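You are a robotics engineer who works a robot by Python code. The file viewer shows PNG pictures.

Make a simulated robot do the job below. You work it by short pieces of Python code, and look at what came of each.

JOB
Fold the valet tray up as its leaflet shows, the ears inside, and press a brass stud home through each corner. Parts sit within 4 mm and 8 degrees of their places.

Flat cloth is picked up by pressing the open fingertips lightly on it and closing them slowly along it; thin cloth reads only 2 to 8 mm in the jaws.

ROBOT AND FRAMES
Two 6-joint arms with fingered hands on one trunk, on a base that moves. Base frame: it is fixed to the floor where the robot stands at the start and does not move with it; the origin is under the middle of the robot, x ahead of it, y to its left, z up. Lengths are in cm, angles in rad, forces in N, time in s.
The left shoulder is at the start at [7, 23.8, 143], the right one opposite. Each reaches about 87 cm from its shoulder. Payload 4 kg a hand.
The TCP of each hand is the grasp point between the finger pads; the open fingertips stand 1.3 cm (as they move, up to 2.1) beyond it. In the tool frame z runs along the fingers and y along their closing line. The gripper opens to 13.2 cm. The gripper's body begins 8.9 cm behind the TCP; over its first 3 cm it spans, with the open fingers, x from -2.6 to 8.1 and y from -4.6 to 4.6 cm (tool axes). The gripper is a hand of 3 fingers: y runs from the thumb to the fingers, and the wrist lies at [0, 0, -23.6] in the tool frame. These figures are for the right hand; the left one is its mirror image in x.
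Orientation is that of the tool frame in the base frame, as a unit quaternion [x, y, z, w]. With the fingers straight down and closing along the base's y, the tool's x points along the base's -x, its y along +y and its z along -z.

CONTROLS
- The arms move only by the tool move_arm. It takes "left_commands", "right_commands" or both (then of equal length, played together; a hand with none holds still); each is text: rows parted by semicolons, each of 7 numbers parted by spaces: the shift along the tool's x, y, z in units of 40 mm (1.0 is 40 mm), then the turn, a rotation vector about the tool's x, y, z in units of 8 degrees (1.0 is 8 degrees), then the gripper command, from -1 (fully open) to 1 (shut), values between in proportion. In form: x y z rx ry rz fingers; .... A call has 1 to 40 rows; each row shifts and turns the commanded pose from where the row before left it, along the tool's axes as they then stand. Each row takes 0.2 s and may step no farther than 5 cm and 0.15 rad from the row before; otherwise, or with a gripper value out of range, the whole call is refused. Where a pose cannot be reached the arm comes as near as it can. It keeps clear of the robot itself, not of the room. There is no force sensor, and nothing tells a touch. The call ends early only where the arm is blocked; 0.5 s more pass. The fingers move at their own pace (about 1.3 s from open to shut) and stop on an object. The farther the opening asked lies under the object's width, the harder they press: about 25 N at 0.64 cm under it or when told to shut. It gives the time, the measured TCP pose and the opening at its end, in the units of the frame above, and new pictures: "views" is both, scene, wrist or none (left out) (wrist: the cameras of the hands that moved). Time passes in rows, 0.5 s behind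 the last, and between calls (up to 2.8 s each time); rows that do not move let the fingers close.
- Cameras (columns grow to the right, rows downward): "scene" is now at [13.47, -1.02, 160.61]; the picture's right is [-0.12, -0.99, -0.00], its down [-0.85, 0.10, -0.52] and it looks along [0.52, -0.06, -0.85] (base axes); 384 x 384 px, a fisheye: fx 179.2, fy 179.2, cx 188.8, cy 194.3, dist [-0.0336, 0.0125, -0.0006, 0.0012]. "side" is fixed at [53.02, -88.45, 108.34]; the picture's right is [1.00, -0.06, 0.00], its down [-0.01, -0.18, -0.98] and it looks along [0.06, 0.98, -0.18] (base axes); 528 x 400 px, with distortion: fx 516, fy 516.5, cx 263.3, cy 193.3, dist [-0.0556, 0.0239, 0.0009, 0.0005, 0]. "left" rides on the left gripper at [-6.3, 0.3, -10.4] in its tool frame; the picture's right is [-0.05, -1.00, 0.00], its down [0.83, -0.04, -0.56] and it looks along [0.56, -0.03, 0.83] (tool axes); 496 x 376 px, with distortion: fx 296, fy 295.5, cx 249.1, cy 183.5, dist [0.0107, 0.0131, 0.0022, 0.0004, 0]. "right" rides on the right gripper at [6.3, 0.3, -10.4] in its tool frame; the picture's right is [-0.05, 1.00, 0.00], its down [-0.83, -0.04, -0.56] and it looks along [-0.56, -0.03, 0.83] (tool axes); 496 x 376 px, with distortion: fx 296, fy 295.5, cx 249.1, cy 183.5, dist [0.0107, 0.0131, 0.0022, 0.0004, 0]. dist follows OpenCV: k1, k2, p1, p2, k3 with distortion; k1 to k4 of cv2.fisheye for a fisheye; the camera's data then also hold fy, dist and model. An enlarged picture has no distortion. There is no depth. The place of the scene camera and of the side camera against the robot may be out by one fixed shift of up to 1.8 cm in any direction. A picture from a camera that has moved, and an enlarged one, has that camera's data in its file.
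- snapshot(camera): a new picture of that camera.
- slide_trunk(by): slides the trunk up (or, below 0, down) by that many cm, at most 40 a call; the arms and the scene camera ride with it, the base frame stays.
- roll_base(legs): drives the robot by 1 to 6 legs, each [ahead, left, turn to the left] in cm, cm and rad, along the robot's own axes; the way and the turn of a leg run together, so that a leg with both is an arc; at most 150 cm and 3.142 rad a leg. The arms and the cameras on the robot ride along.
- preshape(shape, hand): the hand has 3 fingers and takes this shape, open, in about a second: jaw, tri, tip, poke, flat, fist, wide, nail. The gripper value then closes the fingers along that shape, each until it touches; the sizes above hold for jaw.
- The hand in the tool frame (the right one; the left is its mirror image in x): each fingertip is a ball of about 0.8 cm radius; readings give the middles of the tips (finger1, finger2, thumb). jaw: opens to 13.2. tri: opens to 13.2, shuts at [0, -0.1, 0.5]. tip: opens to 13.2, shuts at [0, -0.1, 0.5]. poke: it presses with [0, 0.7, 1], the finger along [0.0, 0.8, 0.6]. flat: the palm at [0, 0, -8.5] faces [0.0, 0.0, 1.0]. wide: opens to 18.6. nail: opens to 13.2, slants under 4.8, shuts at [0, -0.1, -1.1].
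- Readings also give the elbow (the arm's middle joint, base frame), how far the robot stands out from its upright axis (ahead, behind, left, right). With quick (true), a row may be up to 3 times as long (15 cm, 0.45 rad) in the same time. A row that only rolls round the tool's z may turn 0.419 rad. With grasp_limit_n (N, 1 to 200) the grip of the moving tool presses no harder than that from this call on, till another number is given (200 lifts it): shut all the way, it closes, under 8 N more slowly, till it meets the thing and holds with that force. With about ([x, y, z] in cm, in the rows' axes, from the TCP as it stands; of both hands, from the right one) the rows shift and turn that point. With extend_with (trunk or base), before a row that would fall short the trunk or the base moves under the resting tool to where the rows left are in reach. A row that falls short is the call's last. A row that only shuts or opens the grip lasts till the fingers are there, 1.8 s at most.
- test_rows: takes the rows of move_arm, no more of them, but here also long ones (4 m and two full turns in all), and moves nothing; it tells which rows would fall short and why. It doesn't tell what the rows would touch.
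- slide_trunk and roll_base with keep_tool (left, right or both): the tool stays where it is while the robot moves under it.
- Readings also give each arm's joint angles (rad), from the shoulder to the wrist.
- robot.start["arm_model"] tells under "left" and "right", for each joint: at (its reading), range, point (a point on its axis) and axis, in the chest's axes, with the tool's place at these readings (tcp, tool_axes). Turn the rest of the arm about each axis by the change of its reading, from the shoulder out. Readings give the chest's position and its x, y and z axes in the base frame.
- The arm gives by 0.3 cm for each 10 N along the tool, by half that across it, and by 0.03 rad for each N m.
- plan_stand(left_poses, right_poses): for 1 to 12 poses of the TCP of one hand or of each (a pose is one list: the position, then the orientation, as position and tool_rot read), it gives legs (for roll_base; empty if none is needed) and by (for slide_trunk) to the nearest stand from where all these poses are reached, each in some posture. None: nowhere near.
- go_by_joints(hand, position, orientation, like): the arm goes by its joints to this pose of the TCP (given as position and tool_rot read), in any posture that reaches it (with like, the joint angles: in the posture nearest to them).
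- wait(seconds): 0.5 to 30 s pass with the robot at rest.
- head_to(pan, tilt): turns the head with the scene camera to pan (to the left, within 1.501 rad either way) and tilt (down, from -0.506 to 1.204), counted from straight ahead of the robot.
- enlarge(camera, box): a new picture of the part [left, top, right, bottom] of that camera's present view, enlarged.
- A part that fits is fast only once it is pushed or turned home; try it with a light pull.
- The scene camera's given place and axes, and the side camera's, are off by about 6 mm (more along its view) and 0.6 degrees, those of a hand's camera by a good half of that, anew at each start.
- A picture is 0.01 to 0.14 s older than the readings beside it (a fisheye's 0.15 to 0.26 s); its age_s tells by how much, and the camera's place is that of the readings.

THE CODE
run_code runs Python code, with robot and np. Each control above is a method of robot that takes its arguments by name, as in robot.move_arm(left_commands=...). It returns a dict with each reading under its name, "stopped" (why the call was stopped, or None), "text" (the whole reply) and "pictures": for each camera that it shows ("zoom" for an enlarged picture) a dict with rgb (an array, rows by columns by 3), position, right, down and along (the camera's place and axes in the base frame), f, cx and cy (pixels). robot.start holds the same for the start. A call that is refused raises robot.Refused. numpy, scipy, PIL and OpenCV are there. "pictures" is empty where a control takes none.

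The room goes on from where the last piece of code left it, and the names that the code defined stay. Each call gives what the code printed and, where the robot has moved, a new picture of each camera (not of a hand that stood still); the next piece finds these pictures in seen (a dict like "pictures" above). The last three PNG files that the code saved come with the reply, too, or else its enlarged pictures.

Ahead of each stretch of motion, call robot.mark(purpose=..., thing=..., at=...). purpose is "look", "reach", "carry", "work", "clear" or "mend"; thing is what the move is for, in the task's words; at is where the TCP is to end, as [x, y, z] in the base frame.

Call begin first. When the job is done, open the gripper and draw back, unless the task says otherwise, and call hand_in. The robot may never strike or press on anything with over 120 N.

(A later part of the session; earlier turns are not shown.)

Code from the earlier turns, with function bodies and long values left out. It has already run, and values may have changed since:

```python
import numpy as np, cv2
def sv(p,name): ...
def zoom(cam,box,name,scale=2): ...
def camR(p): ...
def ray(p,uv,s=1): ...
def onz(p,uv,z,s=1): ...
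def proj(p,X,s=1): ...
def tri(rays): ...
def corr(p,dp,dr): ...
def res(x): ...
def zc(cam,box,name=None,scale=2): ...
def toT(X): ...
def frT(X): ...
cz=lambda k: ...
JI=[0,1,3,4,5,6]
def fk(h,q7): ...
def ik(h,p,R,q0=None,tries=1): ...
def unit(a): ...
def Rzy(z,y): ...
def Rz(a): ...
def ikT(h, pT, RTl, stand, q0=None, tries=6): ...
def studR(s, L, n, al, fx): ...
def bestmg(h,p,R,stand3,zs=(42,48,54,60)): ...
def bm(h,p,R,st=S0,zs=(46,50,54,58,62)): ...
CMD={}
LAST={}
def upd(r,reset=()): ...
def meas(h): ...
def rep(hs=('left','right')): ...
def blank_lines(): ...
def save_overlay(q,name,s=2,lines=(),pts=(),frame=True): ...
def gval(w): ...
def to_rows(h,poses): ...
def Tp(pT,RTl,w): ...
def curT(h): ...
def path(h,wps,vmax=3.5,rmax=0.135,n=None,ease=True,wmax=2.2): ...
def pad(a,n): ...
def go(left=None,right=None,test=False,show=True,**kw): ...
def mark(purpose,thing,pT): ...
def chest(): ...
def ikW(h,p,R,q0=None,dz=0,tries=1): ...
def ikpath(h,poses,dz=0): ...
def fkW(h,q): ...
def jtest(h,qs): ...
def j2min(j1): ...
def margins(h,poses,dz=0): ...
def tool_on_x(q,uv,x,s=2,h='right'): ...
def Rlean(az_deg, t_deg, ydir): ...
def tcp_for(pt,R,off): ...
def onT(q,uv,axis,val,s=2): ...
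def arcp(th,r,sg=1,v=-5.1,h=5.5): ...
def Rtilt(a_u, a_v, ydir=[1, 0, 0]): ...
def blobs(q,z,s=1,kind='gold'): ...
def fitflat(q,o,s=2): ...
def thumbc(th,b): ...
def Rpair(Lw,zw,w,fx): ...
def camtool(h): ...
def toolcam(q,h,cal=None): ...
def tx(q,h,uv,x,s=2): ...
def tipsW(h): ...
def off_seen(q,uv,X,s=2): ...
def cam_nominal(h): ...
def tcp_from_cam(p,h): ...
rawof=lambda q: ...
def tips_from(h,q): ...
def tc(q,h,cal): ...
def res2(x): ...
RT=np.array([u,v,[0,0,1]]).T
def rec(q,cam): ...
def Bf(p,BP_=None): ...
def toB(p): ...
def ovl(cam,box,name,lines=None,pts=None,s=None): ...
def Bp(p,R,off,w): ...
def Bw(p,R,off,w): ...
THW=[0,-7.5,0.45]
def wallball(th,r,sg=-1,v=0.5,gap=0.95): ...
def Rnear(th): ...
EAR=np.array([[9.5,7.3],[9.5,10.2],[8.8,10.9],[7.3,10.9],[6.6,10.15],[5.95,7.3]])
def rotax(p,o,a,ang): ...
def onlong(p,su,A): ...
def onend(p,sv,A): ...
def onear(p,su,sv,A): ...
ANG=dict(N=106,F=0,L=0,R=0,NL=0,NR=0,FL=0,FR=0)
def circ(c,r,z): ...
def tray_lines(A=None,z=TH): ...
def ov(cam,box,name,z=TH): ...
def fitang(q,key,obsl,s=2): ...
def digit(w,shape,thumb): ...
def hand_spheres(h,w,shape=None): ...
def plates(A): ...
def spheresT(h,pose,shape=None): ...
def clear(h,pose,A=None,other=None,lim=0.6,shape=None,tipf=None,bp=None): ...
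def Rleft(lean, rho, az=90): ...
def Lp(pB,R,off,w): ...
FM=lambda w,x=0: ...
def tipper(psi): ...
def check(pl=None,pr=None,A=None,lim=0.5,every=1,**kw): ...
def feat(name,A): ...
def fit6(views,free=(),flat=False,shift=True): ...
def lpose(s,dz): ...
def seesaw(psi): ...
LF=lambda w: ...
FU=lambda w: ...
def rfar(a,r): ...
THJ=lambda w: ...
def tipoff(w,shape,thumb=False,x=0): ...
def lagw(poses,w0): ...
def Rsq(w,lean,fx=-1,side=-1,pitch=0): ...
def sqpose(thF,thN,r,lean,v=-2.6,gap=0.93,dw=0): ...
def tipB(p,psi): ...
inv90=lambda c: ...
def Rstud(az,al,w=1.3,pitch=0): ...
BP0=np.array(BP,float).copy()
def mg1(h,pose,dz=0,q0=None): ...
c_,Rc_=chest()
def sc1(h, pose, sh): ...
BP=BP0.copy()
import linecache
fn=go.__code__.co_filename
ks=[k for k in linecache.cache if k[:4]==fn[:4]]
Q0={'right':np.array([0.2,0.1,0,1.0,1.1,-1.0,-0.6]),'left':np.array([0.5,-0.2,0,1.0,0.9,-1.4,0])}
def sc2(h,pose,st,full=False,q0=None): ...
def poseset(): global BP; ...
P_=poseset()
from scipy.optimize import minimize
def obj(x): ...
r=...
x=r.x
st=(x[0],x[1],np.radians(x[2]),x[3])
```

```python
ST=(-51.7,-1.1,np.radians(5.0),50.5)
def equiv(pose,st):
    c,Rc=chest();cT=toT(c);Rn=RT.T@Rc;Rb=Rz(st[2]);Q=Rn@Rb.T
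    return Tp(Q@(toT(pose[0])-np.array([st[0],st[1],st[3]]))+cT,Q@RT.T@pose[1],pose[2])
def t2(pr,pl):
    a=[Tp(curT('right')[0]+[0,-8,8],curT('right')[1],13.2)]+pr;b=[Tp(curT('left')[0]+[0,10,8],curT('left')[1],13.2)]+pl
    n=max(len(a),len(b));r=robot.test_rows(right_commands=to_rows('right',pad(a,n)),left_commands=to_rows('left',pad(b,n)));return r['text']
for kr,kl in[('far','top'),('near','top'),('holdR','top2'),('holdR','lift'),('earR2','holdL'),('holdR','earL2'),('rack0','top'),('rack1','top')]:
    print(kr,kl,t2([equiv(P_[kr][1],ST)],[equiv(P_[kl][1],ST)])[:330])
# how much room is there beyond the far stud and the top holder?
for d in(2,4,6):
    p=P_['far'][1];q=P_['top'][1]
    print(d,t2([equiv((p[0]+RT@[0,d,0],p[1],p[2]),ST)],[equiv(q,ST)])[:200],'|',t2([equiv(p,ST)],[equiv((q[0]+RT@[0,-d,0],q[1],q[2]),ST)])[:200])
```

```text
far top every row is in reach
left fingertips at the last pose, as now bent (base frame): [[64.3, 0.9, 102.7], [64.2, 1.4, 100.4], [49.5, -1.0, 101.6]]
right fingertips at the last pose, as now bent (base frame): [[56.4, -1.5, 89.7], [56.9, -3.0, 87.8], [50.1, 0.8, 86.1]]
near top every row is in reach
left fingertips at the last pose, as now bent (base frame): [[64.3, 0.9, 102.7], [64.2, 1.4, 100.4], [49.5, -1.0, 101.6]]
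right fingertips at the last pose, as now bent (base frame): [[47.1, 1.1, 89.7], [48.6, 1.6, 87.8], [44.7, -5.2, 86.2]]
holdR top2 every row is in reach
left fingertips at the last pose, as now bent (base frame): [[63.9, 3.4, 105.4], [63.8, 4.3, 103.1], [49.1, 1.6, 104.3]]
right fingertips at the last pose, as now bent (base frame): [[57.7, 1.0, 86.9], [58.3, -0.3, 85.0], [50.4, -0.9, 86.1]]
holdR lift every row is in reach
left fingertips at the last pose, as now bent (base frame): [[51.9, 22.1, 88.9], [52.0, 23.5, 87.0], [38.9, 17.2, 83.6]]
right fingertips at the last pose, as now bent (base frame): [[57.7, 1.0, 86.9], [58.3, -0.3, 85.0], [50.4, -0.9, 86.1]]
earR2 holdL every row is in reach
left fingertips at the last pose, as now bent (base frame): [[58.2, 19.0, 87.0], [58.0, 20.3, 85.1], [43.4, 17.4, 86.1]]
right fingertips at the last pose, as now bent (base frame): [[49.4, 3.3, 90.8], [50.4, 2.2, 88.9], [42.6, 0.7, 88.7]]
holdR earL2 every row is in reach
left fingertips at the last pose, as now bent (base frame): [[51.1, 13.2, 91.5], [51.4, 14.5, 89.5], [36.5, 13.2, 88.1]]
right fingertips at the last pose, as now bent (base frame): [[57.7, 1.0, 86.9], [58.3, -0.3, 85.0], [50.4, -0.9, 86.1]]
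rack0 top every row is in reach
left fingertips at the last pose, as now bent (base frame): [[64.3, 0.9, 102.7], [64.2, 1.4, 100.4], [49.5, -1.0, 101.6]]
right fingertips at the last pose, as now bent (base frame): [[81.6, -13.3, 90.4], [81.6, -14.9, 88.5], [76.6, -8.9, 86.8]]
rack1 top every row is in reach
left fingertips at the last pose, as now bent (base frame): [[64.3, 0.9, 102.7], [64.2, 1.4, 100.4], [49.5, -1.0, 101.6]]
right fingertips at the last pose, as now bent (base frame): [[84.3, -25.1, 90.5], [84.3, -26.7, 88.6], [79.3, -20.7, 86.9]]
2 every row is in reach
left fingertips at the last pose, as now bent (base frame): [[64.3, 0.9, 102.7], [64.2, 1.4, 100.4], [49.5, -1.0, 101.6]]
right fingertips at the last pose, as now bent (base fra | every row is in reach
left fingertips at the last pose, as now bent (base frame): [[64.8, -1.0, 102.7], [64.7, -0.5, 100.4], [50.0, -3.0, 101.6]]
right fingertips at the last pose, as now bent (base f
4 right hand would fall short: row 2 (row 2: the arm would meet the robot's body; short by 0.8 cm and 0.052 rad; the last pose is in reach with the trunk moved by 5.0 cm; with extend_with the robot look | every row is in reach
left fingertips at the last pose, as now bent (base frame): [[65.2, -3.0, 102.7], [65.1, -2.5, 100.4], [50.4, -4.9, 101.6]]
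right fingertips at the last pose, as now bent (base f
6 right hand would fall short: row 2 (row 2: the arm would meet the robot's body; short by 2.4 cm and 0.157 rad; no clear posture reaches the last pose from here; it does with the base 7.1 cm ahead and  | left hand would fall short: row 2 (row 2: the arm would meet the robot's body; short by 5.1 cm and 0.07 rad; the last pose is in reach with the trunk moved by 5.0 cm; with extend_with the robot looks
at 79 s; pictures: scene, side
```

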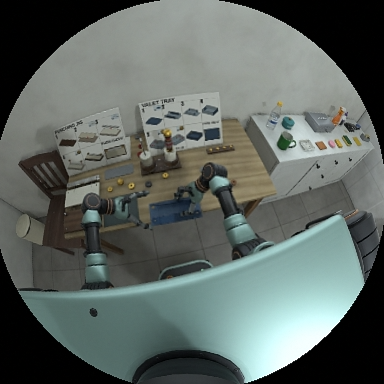

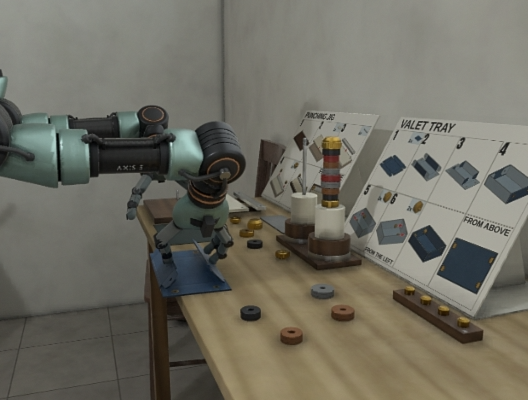

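```python
pR,RR,wR=curT('right')
pr=[Tp(pR+[0,0,-0.29*s],RR,wR) for s in(.5,1)]
mark('work','long walls of the valet tray',toT(pr[-1][0]));go(right=pr)
```

```text
right T [-6.15  2.01  3.59] err [ 0.08 -0.1   0.7 ] rot err deg [-0.38 -0.5   0.33] w 5.98 tips [[1.16, 3.79, 0.57], [-1.22, 4.32, 0.55], [0.03, -3.6, 0.37]] q [0.099, -0.099, 0.0, 1.443, 0.532, -1.606, -0.028]
t 79.8 chest [2.0, -7.98, 135.91] base [1.97, -8.2, 0.303]
at 80 s; pictures: scene, side
```

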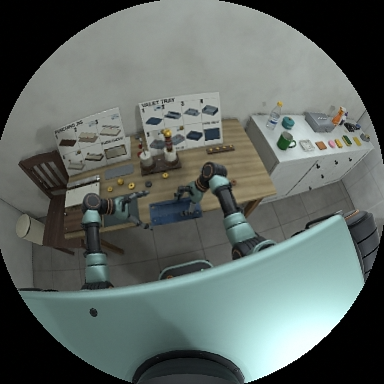

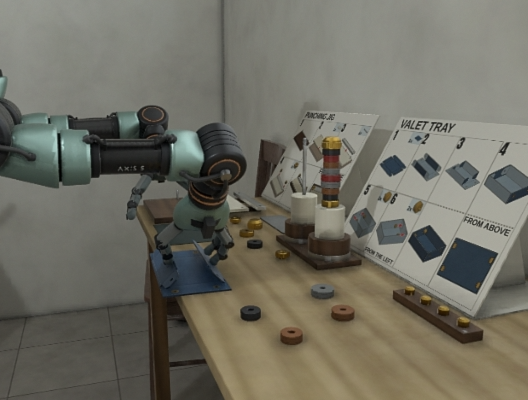

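```python
ANG.update(N=136.5,F=136.5)
q1=ov('side',[140,235,250,318],'a.png'); q2=ov('left',[140,100,330,244],'b.png')
```

```text
at 80 s; pictures: a.png, b.png
```

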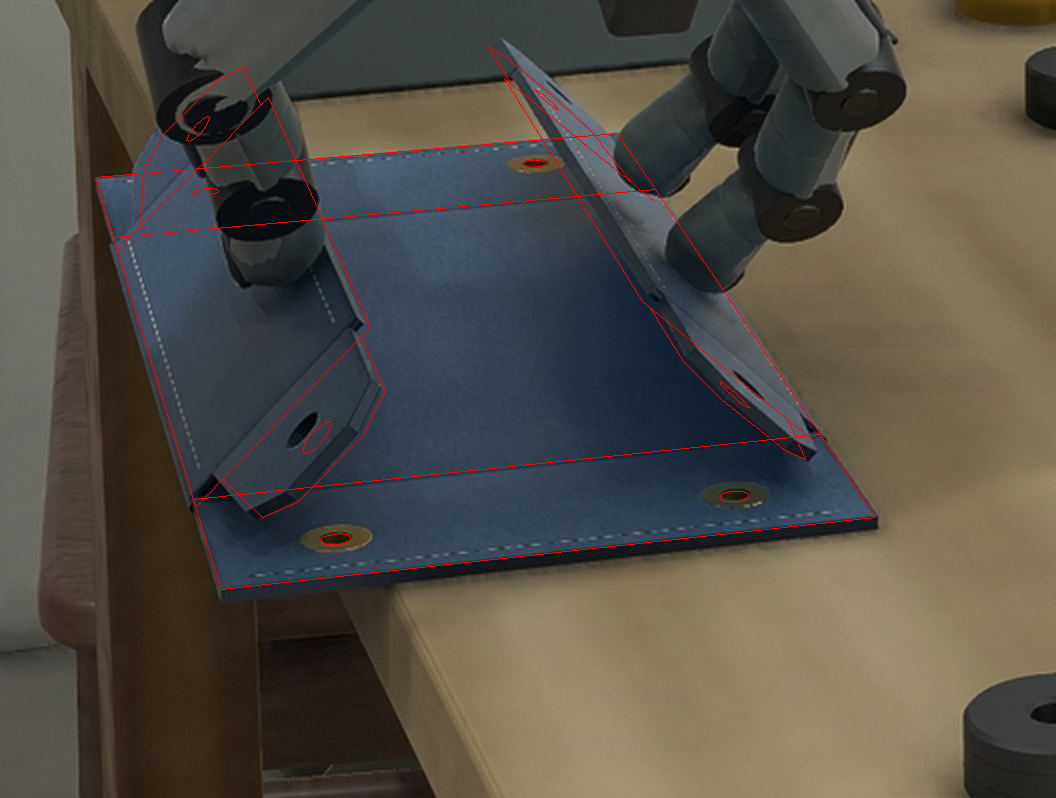

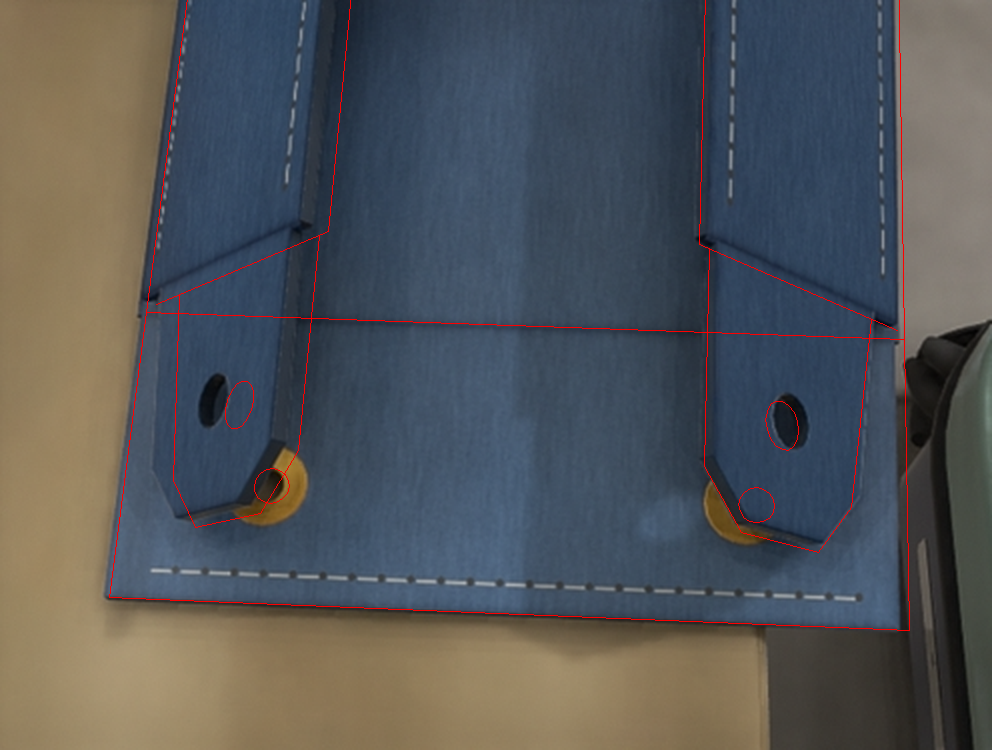

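```python
pR,RR,wR=curT('right')
pr=[Tp(pR+[-0.27*s,0,0],RR,wR) for s in(.5,1)]
mark('work','far long wall of the valet tray',toT(pr[-1][0]));go(right=pr)
```

```text
right T [-6.2   1.91  3.41] err [ 0.29 -0.2   0.52] rot err deg [-0.42 -0.62  0.19] w 6.02 tips [[1.16, 3.79, 0.57], [-1.31, 4.44, 0.46], [0.03, -3.6, 0.37]] q [0.091, -0.101, 0.0, 1.454, 0.529, -1.606, -0.03]
t 80.6 chest [2.02, -8.0, 135.91] base [1.97, -8.2, 0.303]
at 81 s; pictures: scene, side
```

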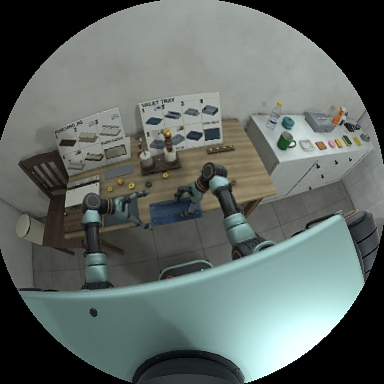

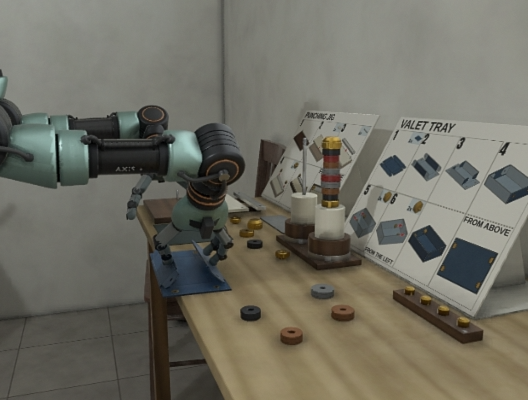

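```python
q1=ov('side',[140,235,250,318],'a.png'); q2=ov('left',[140,100,330,244],'b.png')
```

```text
at 81 s; pictures: a.png, b.png
```

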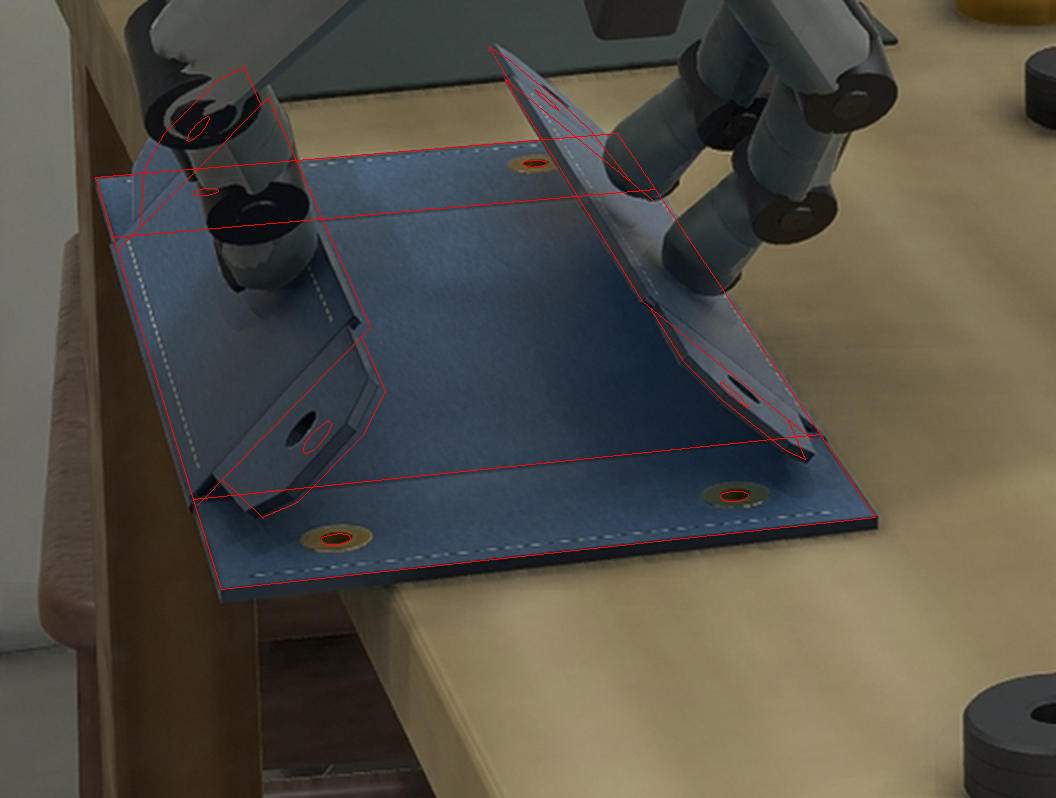

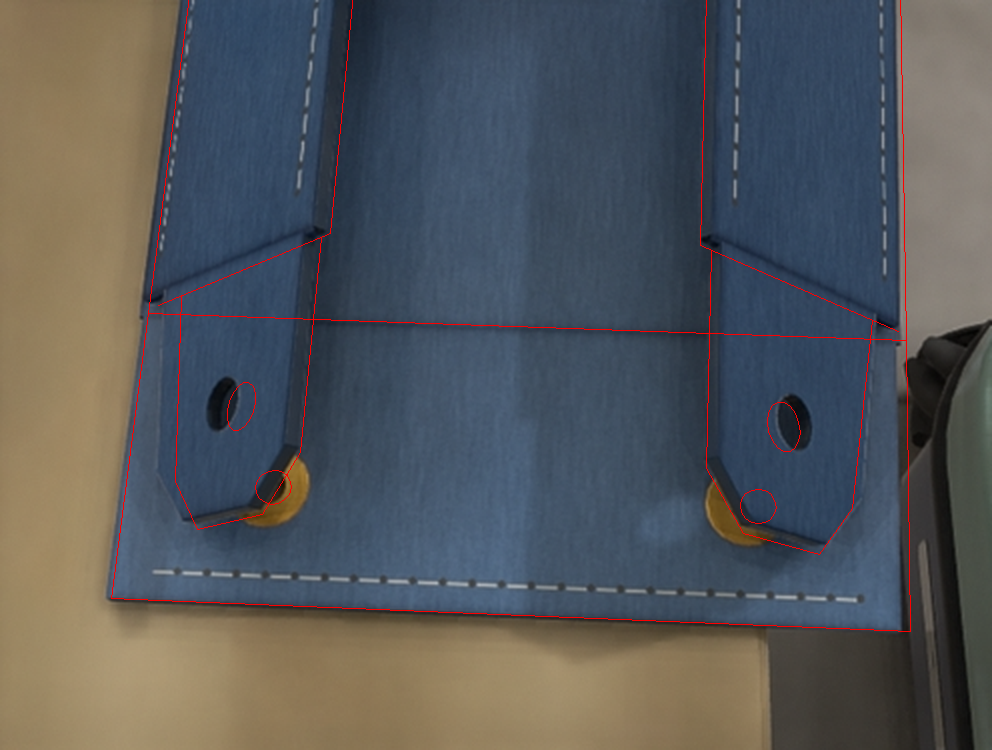

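```python
pR,RR,wR=curT('right')
Re,offe=Rsq(7.0,58)
earR0=Bw([0,-9.3,3.3],Re,offe,13.2)
pr=[Tp(pR+[0.1,0,0.55],RR,wR),Tp(pR+[0.2,0,0.9],RR,11.0),Tp(pR+[0.2,0,0.9],RR,12.2),Tp(pR+[0.2,0,0.9],RR,13.2),Tp(pR+[0.2,-0.1,0.9],RR,13.2)]
sv=CMD['right'];CMD['right']=list(pr[-1]);pr+=path('right',[earR0],n=7);CMD['right']=sv
A1=dict(ANG,N=90,F=90);check(None,pr[3:],A1,lim=0.5)
r=go(right=pr,test=True)
if 'fall short' not in r['text']:
    mark('clear','long walls of the valet tray',earR0[0]);go(right=pr)
ANG.update(N=90,F=90)
```

```text
0 right {'wallF': (0.46, 'f- mid')}
1 right {'wallF': (0.47, 'f- mid')}
2 right {'wallF': (0.47, 'f- mid'), 'wallN': (0.46, 'th dip')}
3 right {'wallF': (0.48, 'f- mid'), 'wallN': (0.35, 'th dip')}
4 right {'wallN': (0.4, 'th dip'), 'earNR': (0.36, 'th dip')}
5 right {'earNR': (0.29, 'th dip')}
6 right {'earNR': (0.28, 'th dip')}
7 right {'earNR': (0.32, 'th dip')}
8 right {'earNR': (0.42, 'th mid')}
R {'err': np.float64(0.0), 'j2': np.float64(0.057), 'lim': [1.19, 0.31, 1.07, 1.62, 0.39, 2.67], 'step': np.float64(0.13), 'qend': [0.04, 0.21, 1.29, 1.24, -1.44, -0.33]}
12 rows: every row is in reach
right fingertips at the last pose, as now bent (base frame): [[49.3, -5.2, 83.4], [50.5, -6.2, 81.4], [42.7, -8.2, 81.6]]
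right T [-6.81 -4.77  4.29] err [-0.11 -0.19  0.23] rot err deg [-0.67  0.36  0.31] w 13.16 tips [[1.22, 7.31, 0.48], [-1.18, 7.39, 0.52], [0.0, -7.55, 0.38]] q [0.03, 0.208, 0.0, 1.321, 1.225, -1.449, -0.309]
t 84.4 chest [2.07, -8.14, 135.98] base [1.97, -8.2, 0.303]
at 84 s; pictures: scene, right, side
```

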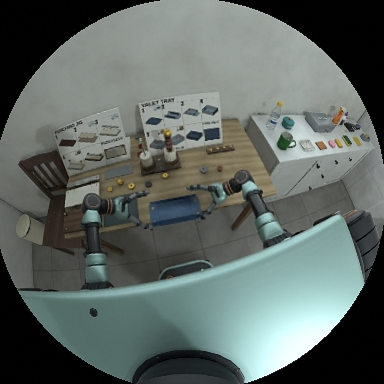

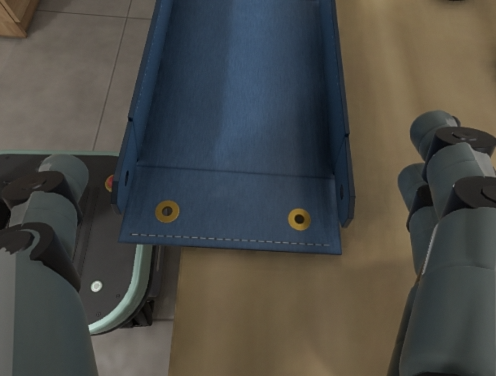

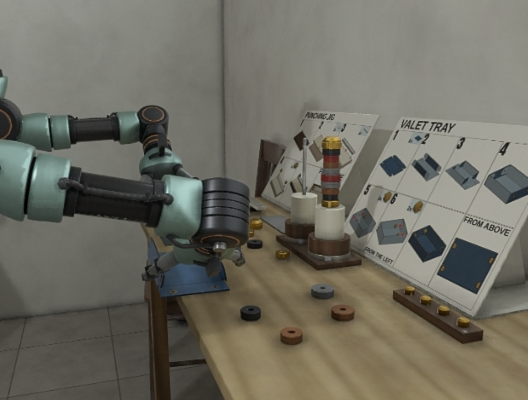

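```python
q1=ov('side',[140,235,250,318],'a.png'); q2=ov('left',[130,80,340,239],'b.png'); q3=ov('right',[90,60,420,310],'c.png')
```

```text
at 84 s; pictures: a.png, b.png, c.png
```

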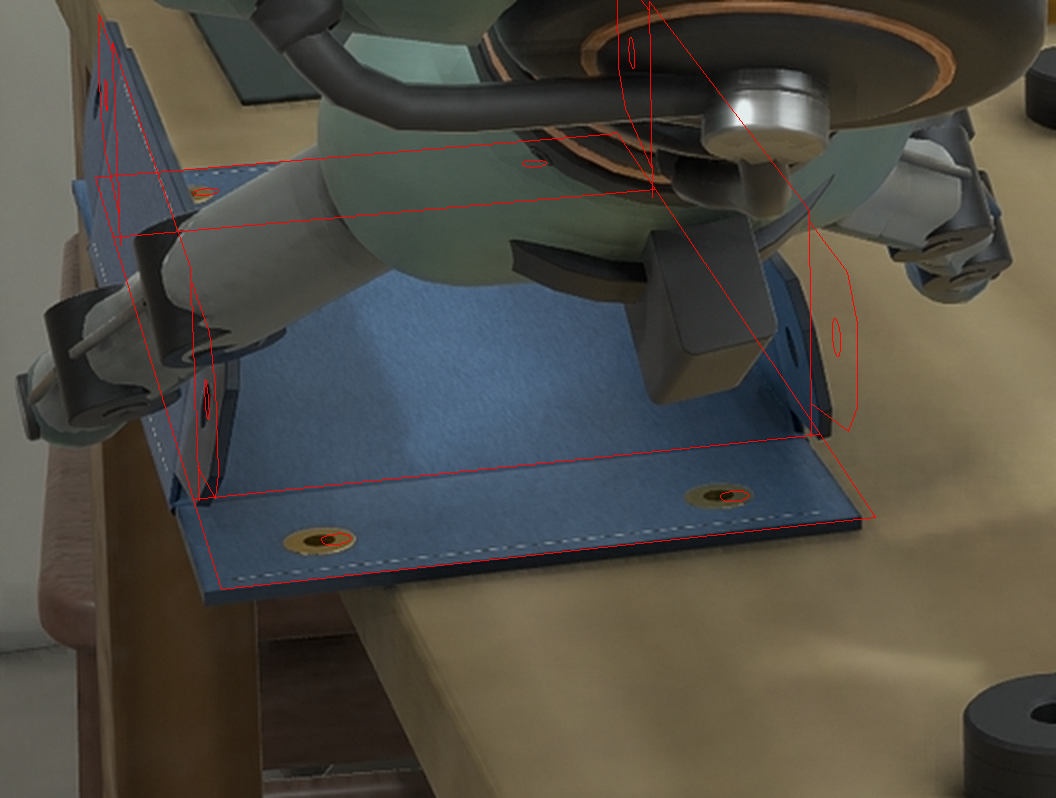

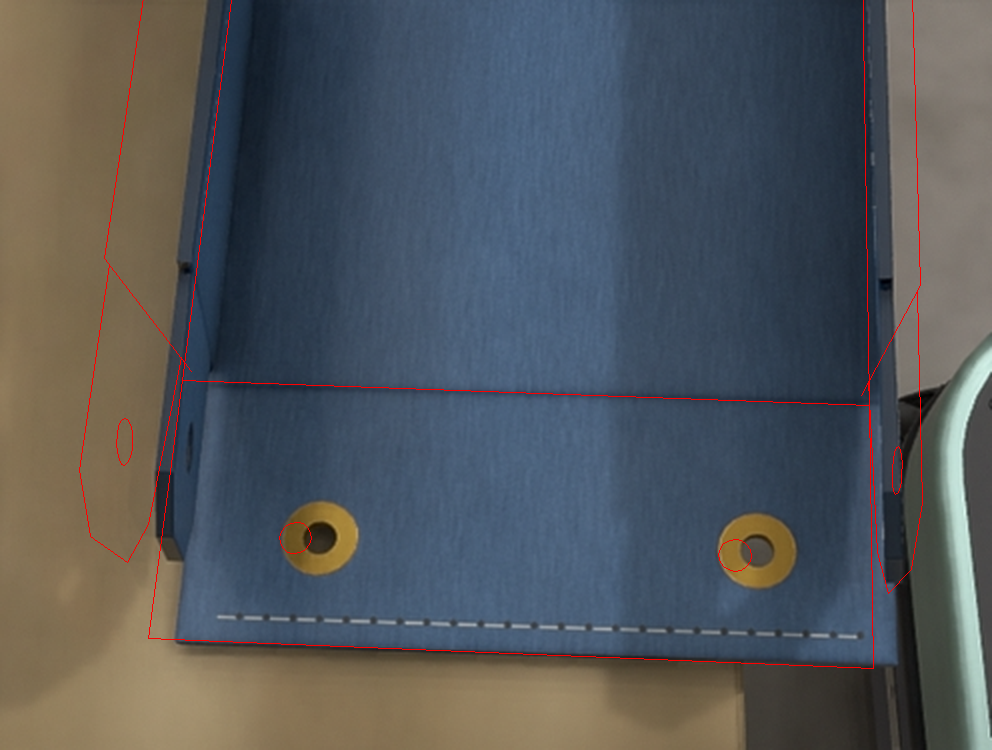

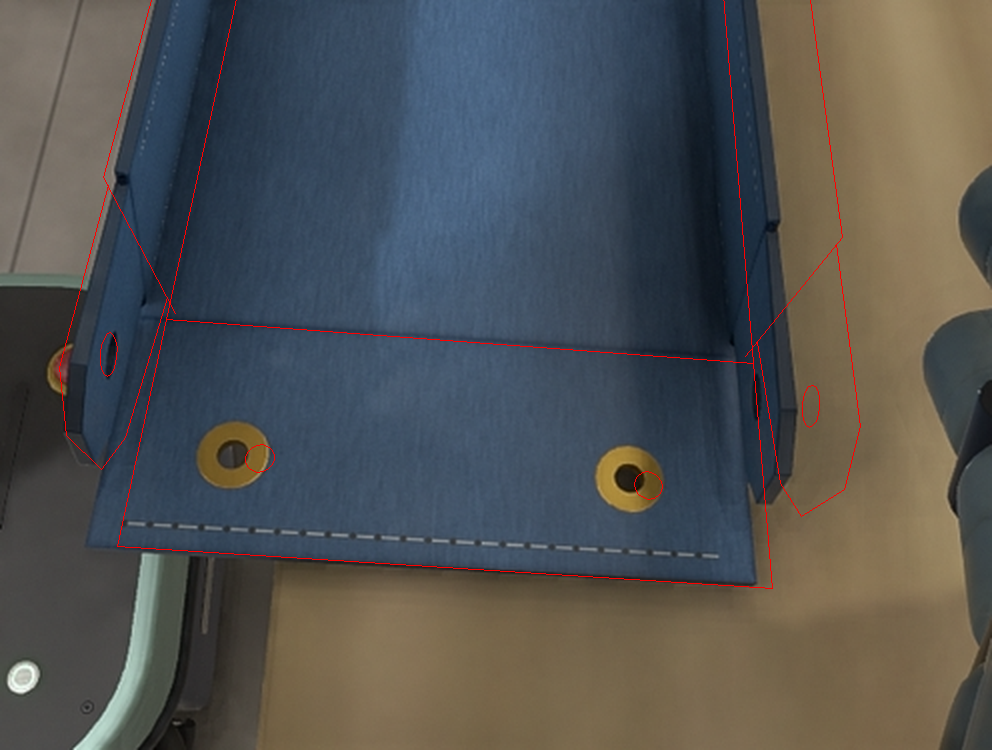

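```python
A,R,t,x=fit6([(q1,2,dict(gNR=(319,541),gFR=(720,495),eNR=(204,592),eFR=(861,517),hFR=(792,346)),.1),
 (q2,2,dict(gFL=(320,538),gNL=(757,551),eFL=(177,642),eNL=(897,664),lFL=(193,263),lNL=(877,278),hFL=(191,447)),.2),
 (q3,2,dict(gNR=(233,455),gFR=(629,479),eNR=(86,545),eFR=(756,583),lNR=(130,173),lFR=(766,218),hNR=(112,355),hFR=(756,398)),.2)],('N','F'),flat=True)
for v_ in [(q2,2,dict(gFL=(320,538),gNL=(757,551),eFL=(177,642),eNL=(897,664),lFL=(193,263),lNL=(877,278),hFL=(191,447)),.3),(q3,2,dict(gNR=(233,455),gFR=(629,479),eNR=(86,545),eFR=(756,583),lNR=(130,173),lFR=(766,218),hNR=(112,355),hFR=(756,398)),.3)]:
    fit6([v_],('N','F'),flat=True)
BP=np.array(x[:3]);ANG.update(N=A['N'],F=A['F'])
q2=ov('left',[130,80,340,239],'b.png'); q3=ov('right',[90,60,420,310],'c.png')
```

```text
t [-6.43  4.75  0.  ] yaw -3.19 tilts  {'N': 102.0, 'F': 101.3} shifts [-0.   -0.01  0.04  0.12 -0.02 -0.05 -0.12  0.04  0.31] max px 3.9
t [-6.28  4.73  0.  ] yaw -3.06 tilts  {'N': 101.9, 'F': 101.3} shifts [-0.   -0.   -0.06] max px 3.1
t [-6.53  4.78  0.  ] yaw -3.27 tilts  {'N': 102.1, 'F': 101.4} shifts [ 0.   -0.    0.32] max px 4.1
at 84 s; pictures: b.png, c.png
```

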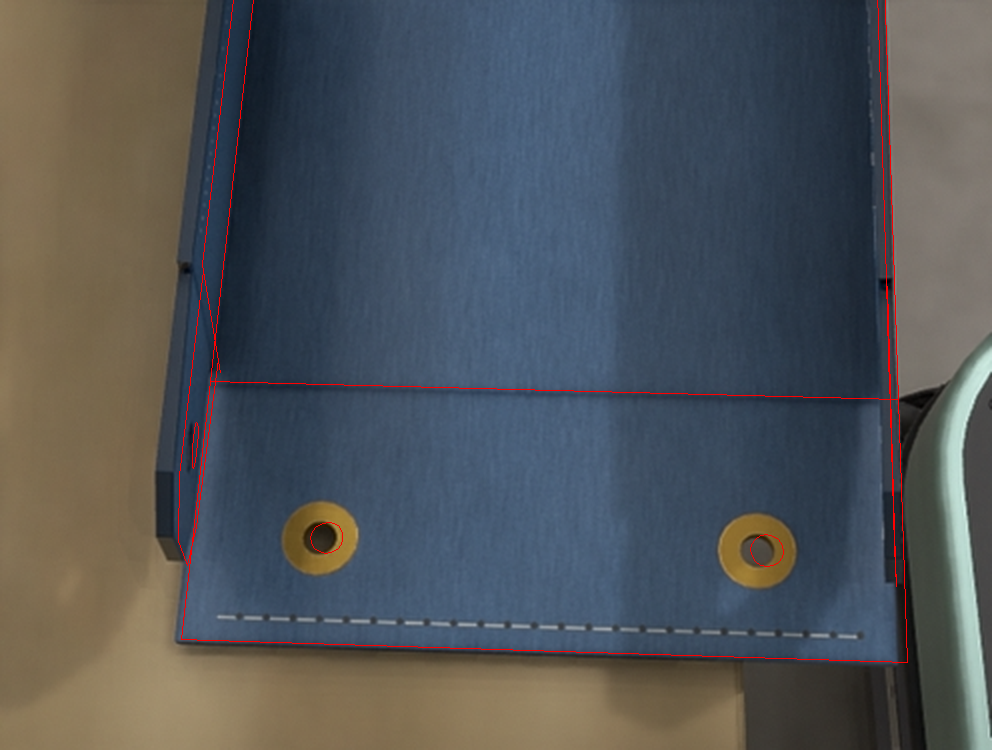

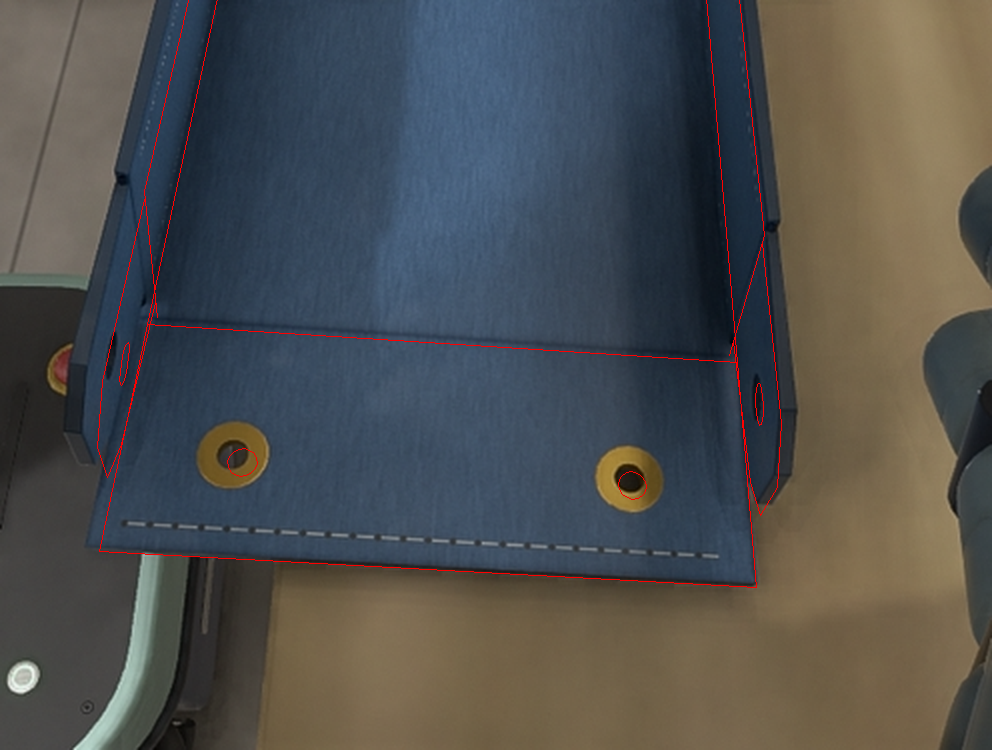

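```python
mark('reach','valet tray',curT('right')[0]+[-1.6,-5.4,0])
r=upd(robot.roll_base(legs=[[-3.07,-8.98,0.0826]]),reset=('left','right'));rep()
r=upd(robot.slide_trunk(by=-7.4,keep_tool='both'),reset=('left','right'));rep()
c_,Rc_=chest();print('chest T',toT(c_),np.degrees(np.arctan2((RT.T@Rc_)[1,0],(RT.T@Rc_)[0,0])))
```

```text
left T [-10.09   9.91   9.15] err [0. 0. 0.] rot err deg [0. 0. 0.] w 13.2 tips [[-1.19, 7.45, 0.52], [1.23, 7.32, 0.47], [0.03, -7.55, 0.4]] q [0.028, 0.063, 0.0, 1.587, 0.937, -1.6, -0.052]
right T [ -8.54 -10.31   4.18] err [0. 0. 0.] rot err deg [0. 0. 0.] w 13.16 tips [[1.22, 7.31, 0.48], [-1.18, 7.39, 0.52], [0.0, -7.55, 0.38]] q [0.033, 0.208, 0.0, 1.314, 1.23, -1.449, -0.314]
t 86.1 chest [2.29, -17.7, 135.98] base [2.49, -17.84, 0.388]
left T [-9.99 10.08  9.27] err [0. 0. 0.] rot err deg [0. 0. 0.] w 13.2 tips [[-1.19, 7.45, 0.52], [1.23, 7.32, 0.47], [0.03, -7.55, 0.4]] q [0.044, 0.077, 0.0, 1.801, 0.969, -1.731, 0.134]
right T [ -8.58 -10.27   4.21] err [0. 0. 0.] rot err deg [0. 0. 0.] w 13.16 tips [[1.22, 7.31, 0.48], [-1.18, 7.39, 0.52], [0.0, -7.55, 0.38]] q [-0.016, 0.262, 0.0, 1.595, 1.265, -1.518, -0.091]
t 87.8 chest [2.33, -17.71, 128.76] base [2.49, -17.82, 0.388]
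chest T [-51.59  -1.38  50.74] 4.905330472404696
at 88 s; pictures: scene, right, left, side
```

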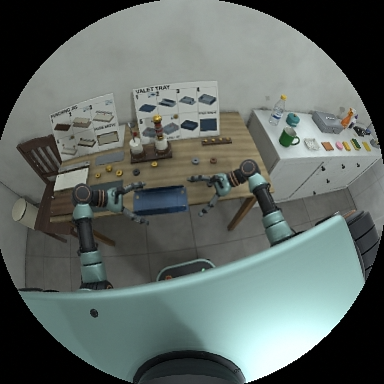

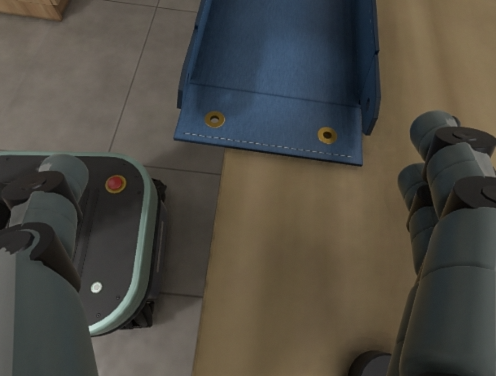

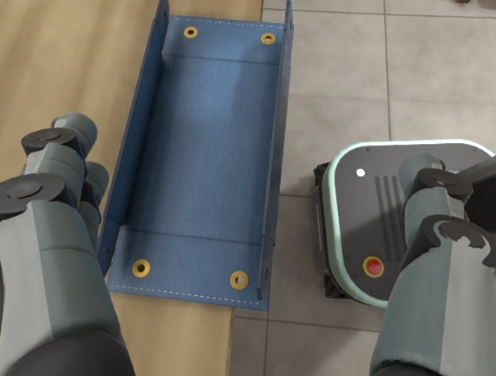

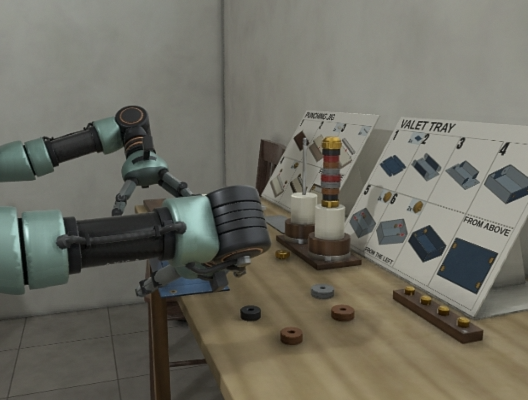

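```python
q1=ov('side',[140,235,250,318],'a.png'); q2=ov('left',[60,80,400,338],'b.png'); q3=ov('right',[130,0,430,227],'c.png')
```

```text
at 88 s; pictures: a.png, b.png, c.png
```

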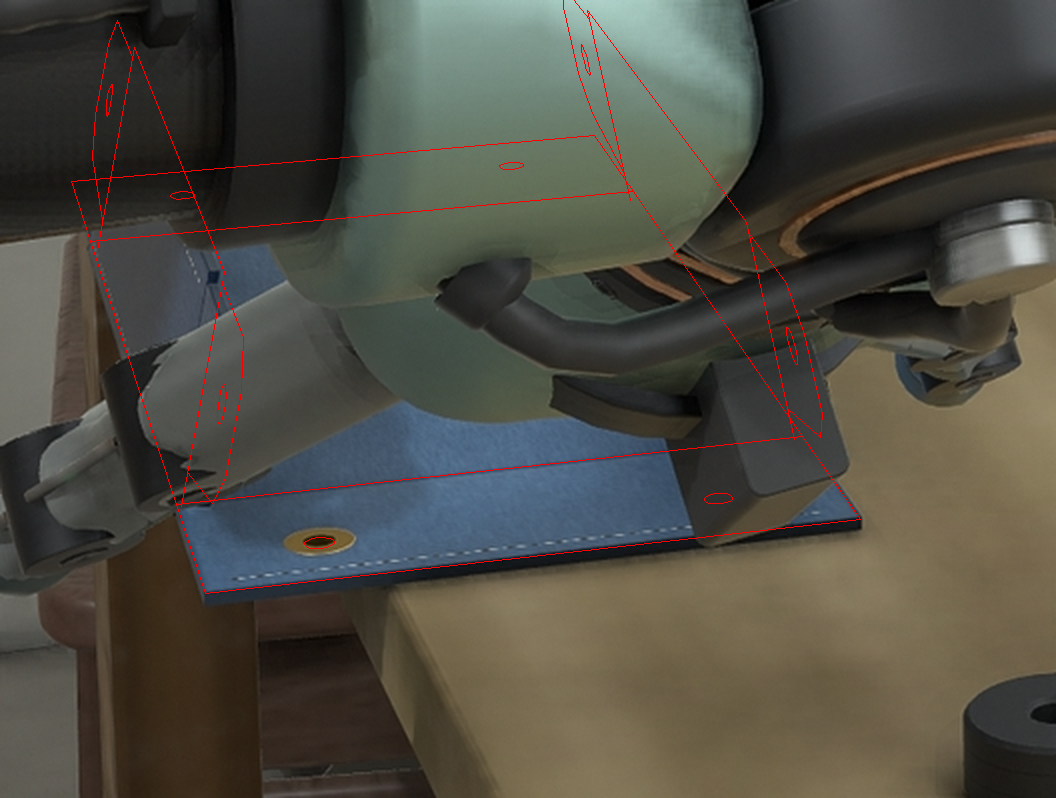

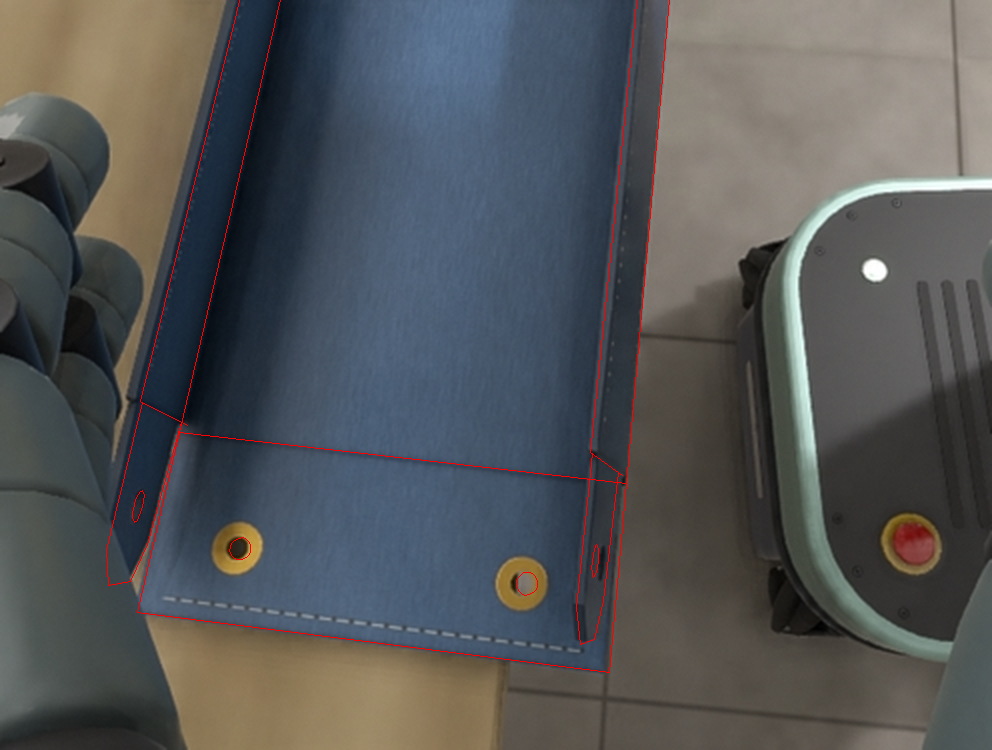

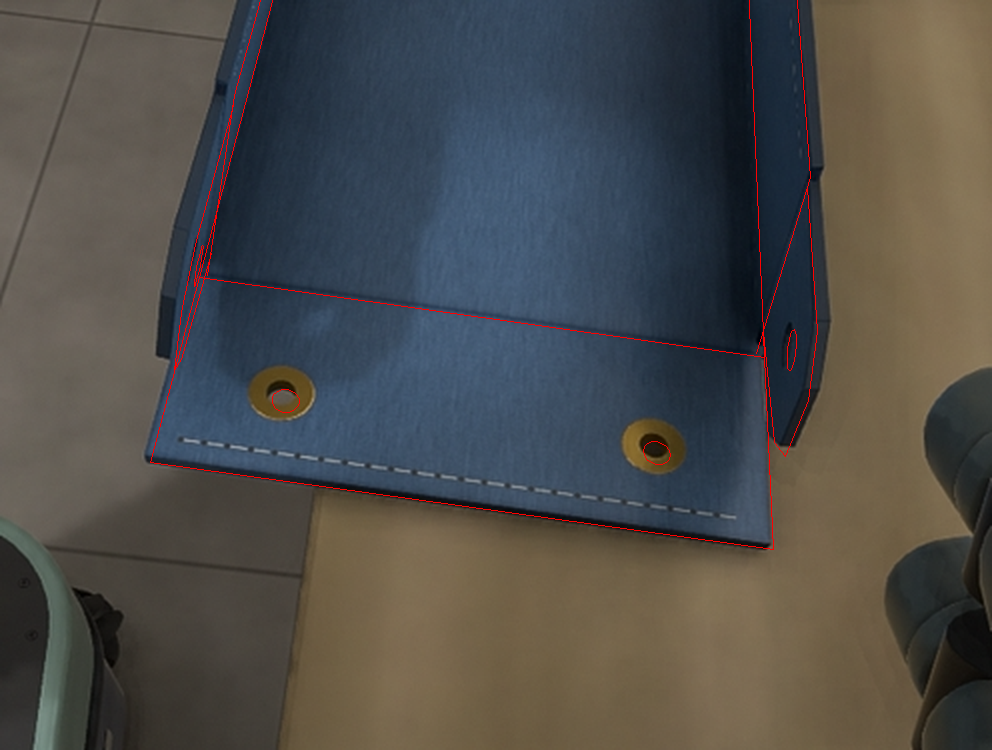

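```python
Rs_,offs=Rsq(9,52,fx=1,side=1)
def spread(w,z=3.6,v=4.0,du=0): return Bp([du,v,z],Rs_,offs,w)
def touch(pose,nm):
    for th in np.arange(110,40,-0.5):
        c=clear('left',pose,dict(ANG,N=th,F=th),None,0.0)
        if 'wall'+nm not in c: return th,last
        last=c['wall'+nm][0][1]
last=None
for z in(3.3,3.7):
  for w in(4,6,9,10,11,12):
    o=[]
    for nm in'NF':
        th=40;lab=None
        for t_ in np.arange(40,112,0.5):
            c=clear('left',spread(w,z),dict(ANG,N=t_,F=t_),None,0.0)
            if 'wall'+nm in c: lab=c['wall'+nm][0][1];break
            th=t_
        o.append((th,lab))
    print(z,w,o)
print(margins('left',[spread(10)]))
```

```text
3.3 4 [(np.float64(104.5), 'th dip'), (np.float64(97.0), 'f+ mid')]
3.3 6 [(np.float64(93.5), 'th dip'), (np.float64(88.5), 'f+ dip')]
3.3 9 [(np.float64(70.0), 'th nail'), (np.float64(70.0), 'f+ nail')]
3.3 10 [(np.float64(61.0), 'th nail'), (np.float64(62.0), 'f+ nail')]
3.3 11 [(np.float64(52.0), 'th nail'), (np.float64(55.5), 'f+ nail')]
3.3 12 [(np.float64(44.0), 'th nail'), (np.float64(48.5), 'f+ nail')]
3.7 4 [(np.float64(110.5), 'th nail'), (np.float64(98.5), 'f+ dip')]
3.7 6 [(np.float64(96.5), 'th nail'), (np.float64(89.5), 'f+ dip')]
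3.7 9 [(np.float64(72.5), 'th nail'), (np.float64(72.5), 'f+ nail')]
3.7 10 [(np.float64(64.5), 'th nail'), (np.float64(65.0), 'f+ nail')]
3.7 11 [(np.float64(56.5), 'th nail'), (np.float64(59.0), 'f+ nail')]
3.7 12 [(np.float64(49.0), 'th nail'), (np.float64(52.5), 'f+ nail')]
{'err': np.float64(0.0), 'j2': np.float64(0.17), 'lim': [1.39, 0.42, 1.13, 1.94, 0.29, 2.84], 'step': 0, 'qend': [0.24, 0.02, 1.38, 0.93, -1.72, -0.16]}
at 88 s; pictures: none, as the robot has not moved
```

```python
pL,RL,wL=curT('left')
a=Bw([0,4.2,6.6],Rs_,offs,3.5);b=Bw([0,4.0,3.9],Rs_,offs,3.5)
pl=path('left',[a,b],n=8,wmax=2.6)
ws=[9,6,3.5,3.5,3.5,3.5,3.5,3.5];pl=[(p[0],p[1],w) for p,w in zip(pl,ws)]
pl+=[spread(w,z) for w,z in[(3.5,3.7),(5.5,3.4),(7,3.15),(8.3,3.0),(9.3,3.0),(10.0,3.0)]]
check(pl[:9],None,ANG,lim=0.3)
r=go(left=pl,test=True)
if 'fall short' not in r['text']:
    mark('mend','long walls of the valet tray',toT(pl[-1][0]));go(left=pl)
ANG.update(N=62,F=62)
q2=ov('left',[60,80,440,368],'b.png'); q3=ov('right',[130,0,430,227],'c.png')
```

```text
7 left {'wallF': (0.05, 'f+ dip')}
8 left {'wallF': (-0.02, 'f+ dip')}
L {'err': np.float64(0.0), 'j2': np.float64(0.17), 'lim': [1.22, 0.42, 0.75, 1.9, 0.23, 2.84], 'step': np.float64(0.06), 'qend': [0.23, 0.02, 1.39, 0.93, -1.72, -0.16]}
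14 rows: every row is in reach
left fingertips at the last pose, as now bent (base frame): [[49.9, 5.7, 83.0], [49.8, 7.2, 81.1], [35.3, 3.9, 80.8]]
left T [-6.3   8.76  3.61] err [-0.06  0.02 -0.15] rot err deg [0.19 0.06 0.05] w 10.1 tips [[-1.21, 5.14, 0.61], [1.26, 5.62, 0.59], [-0.01, -5.1, 0.43]] q [0.223, 0.019, 0.0, 1.388, 0.922, -1.707, -0.171]
t 91.6 chest [2.35, -17.7, 128.76] base [2.49, -17.82, 0.388]
at 92 s; pictures: scene, left, side, b.png, c.png
```

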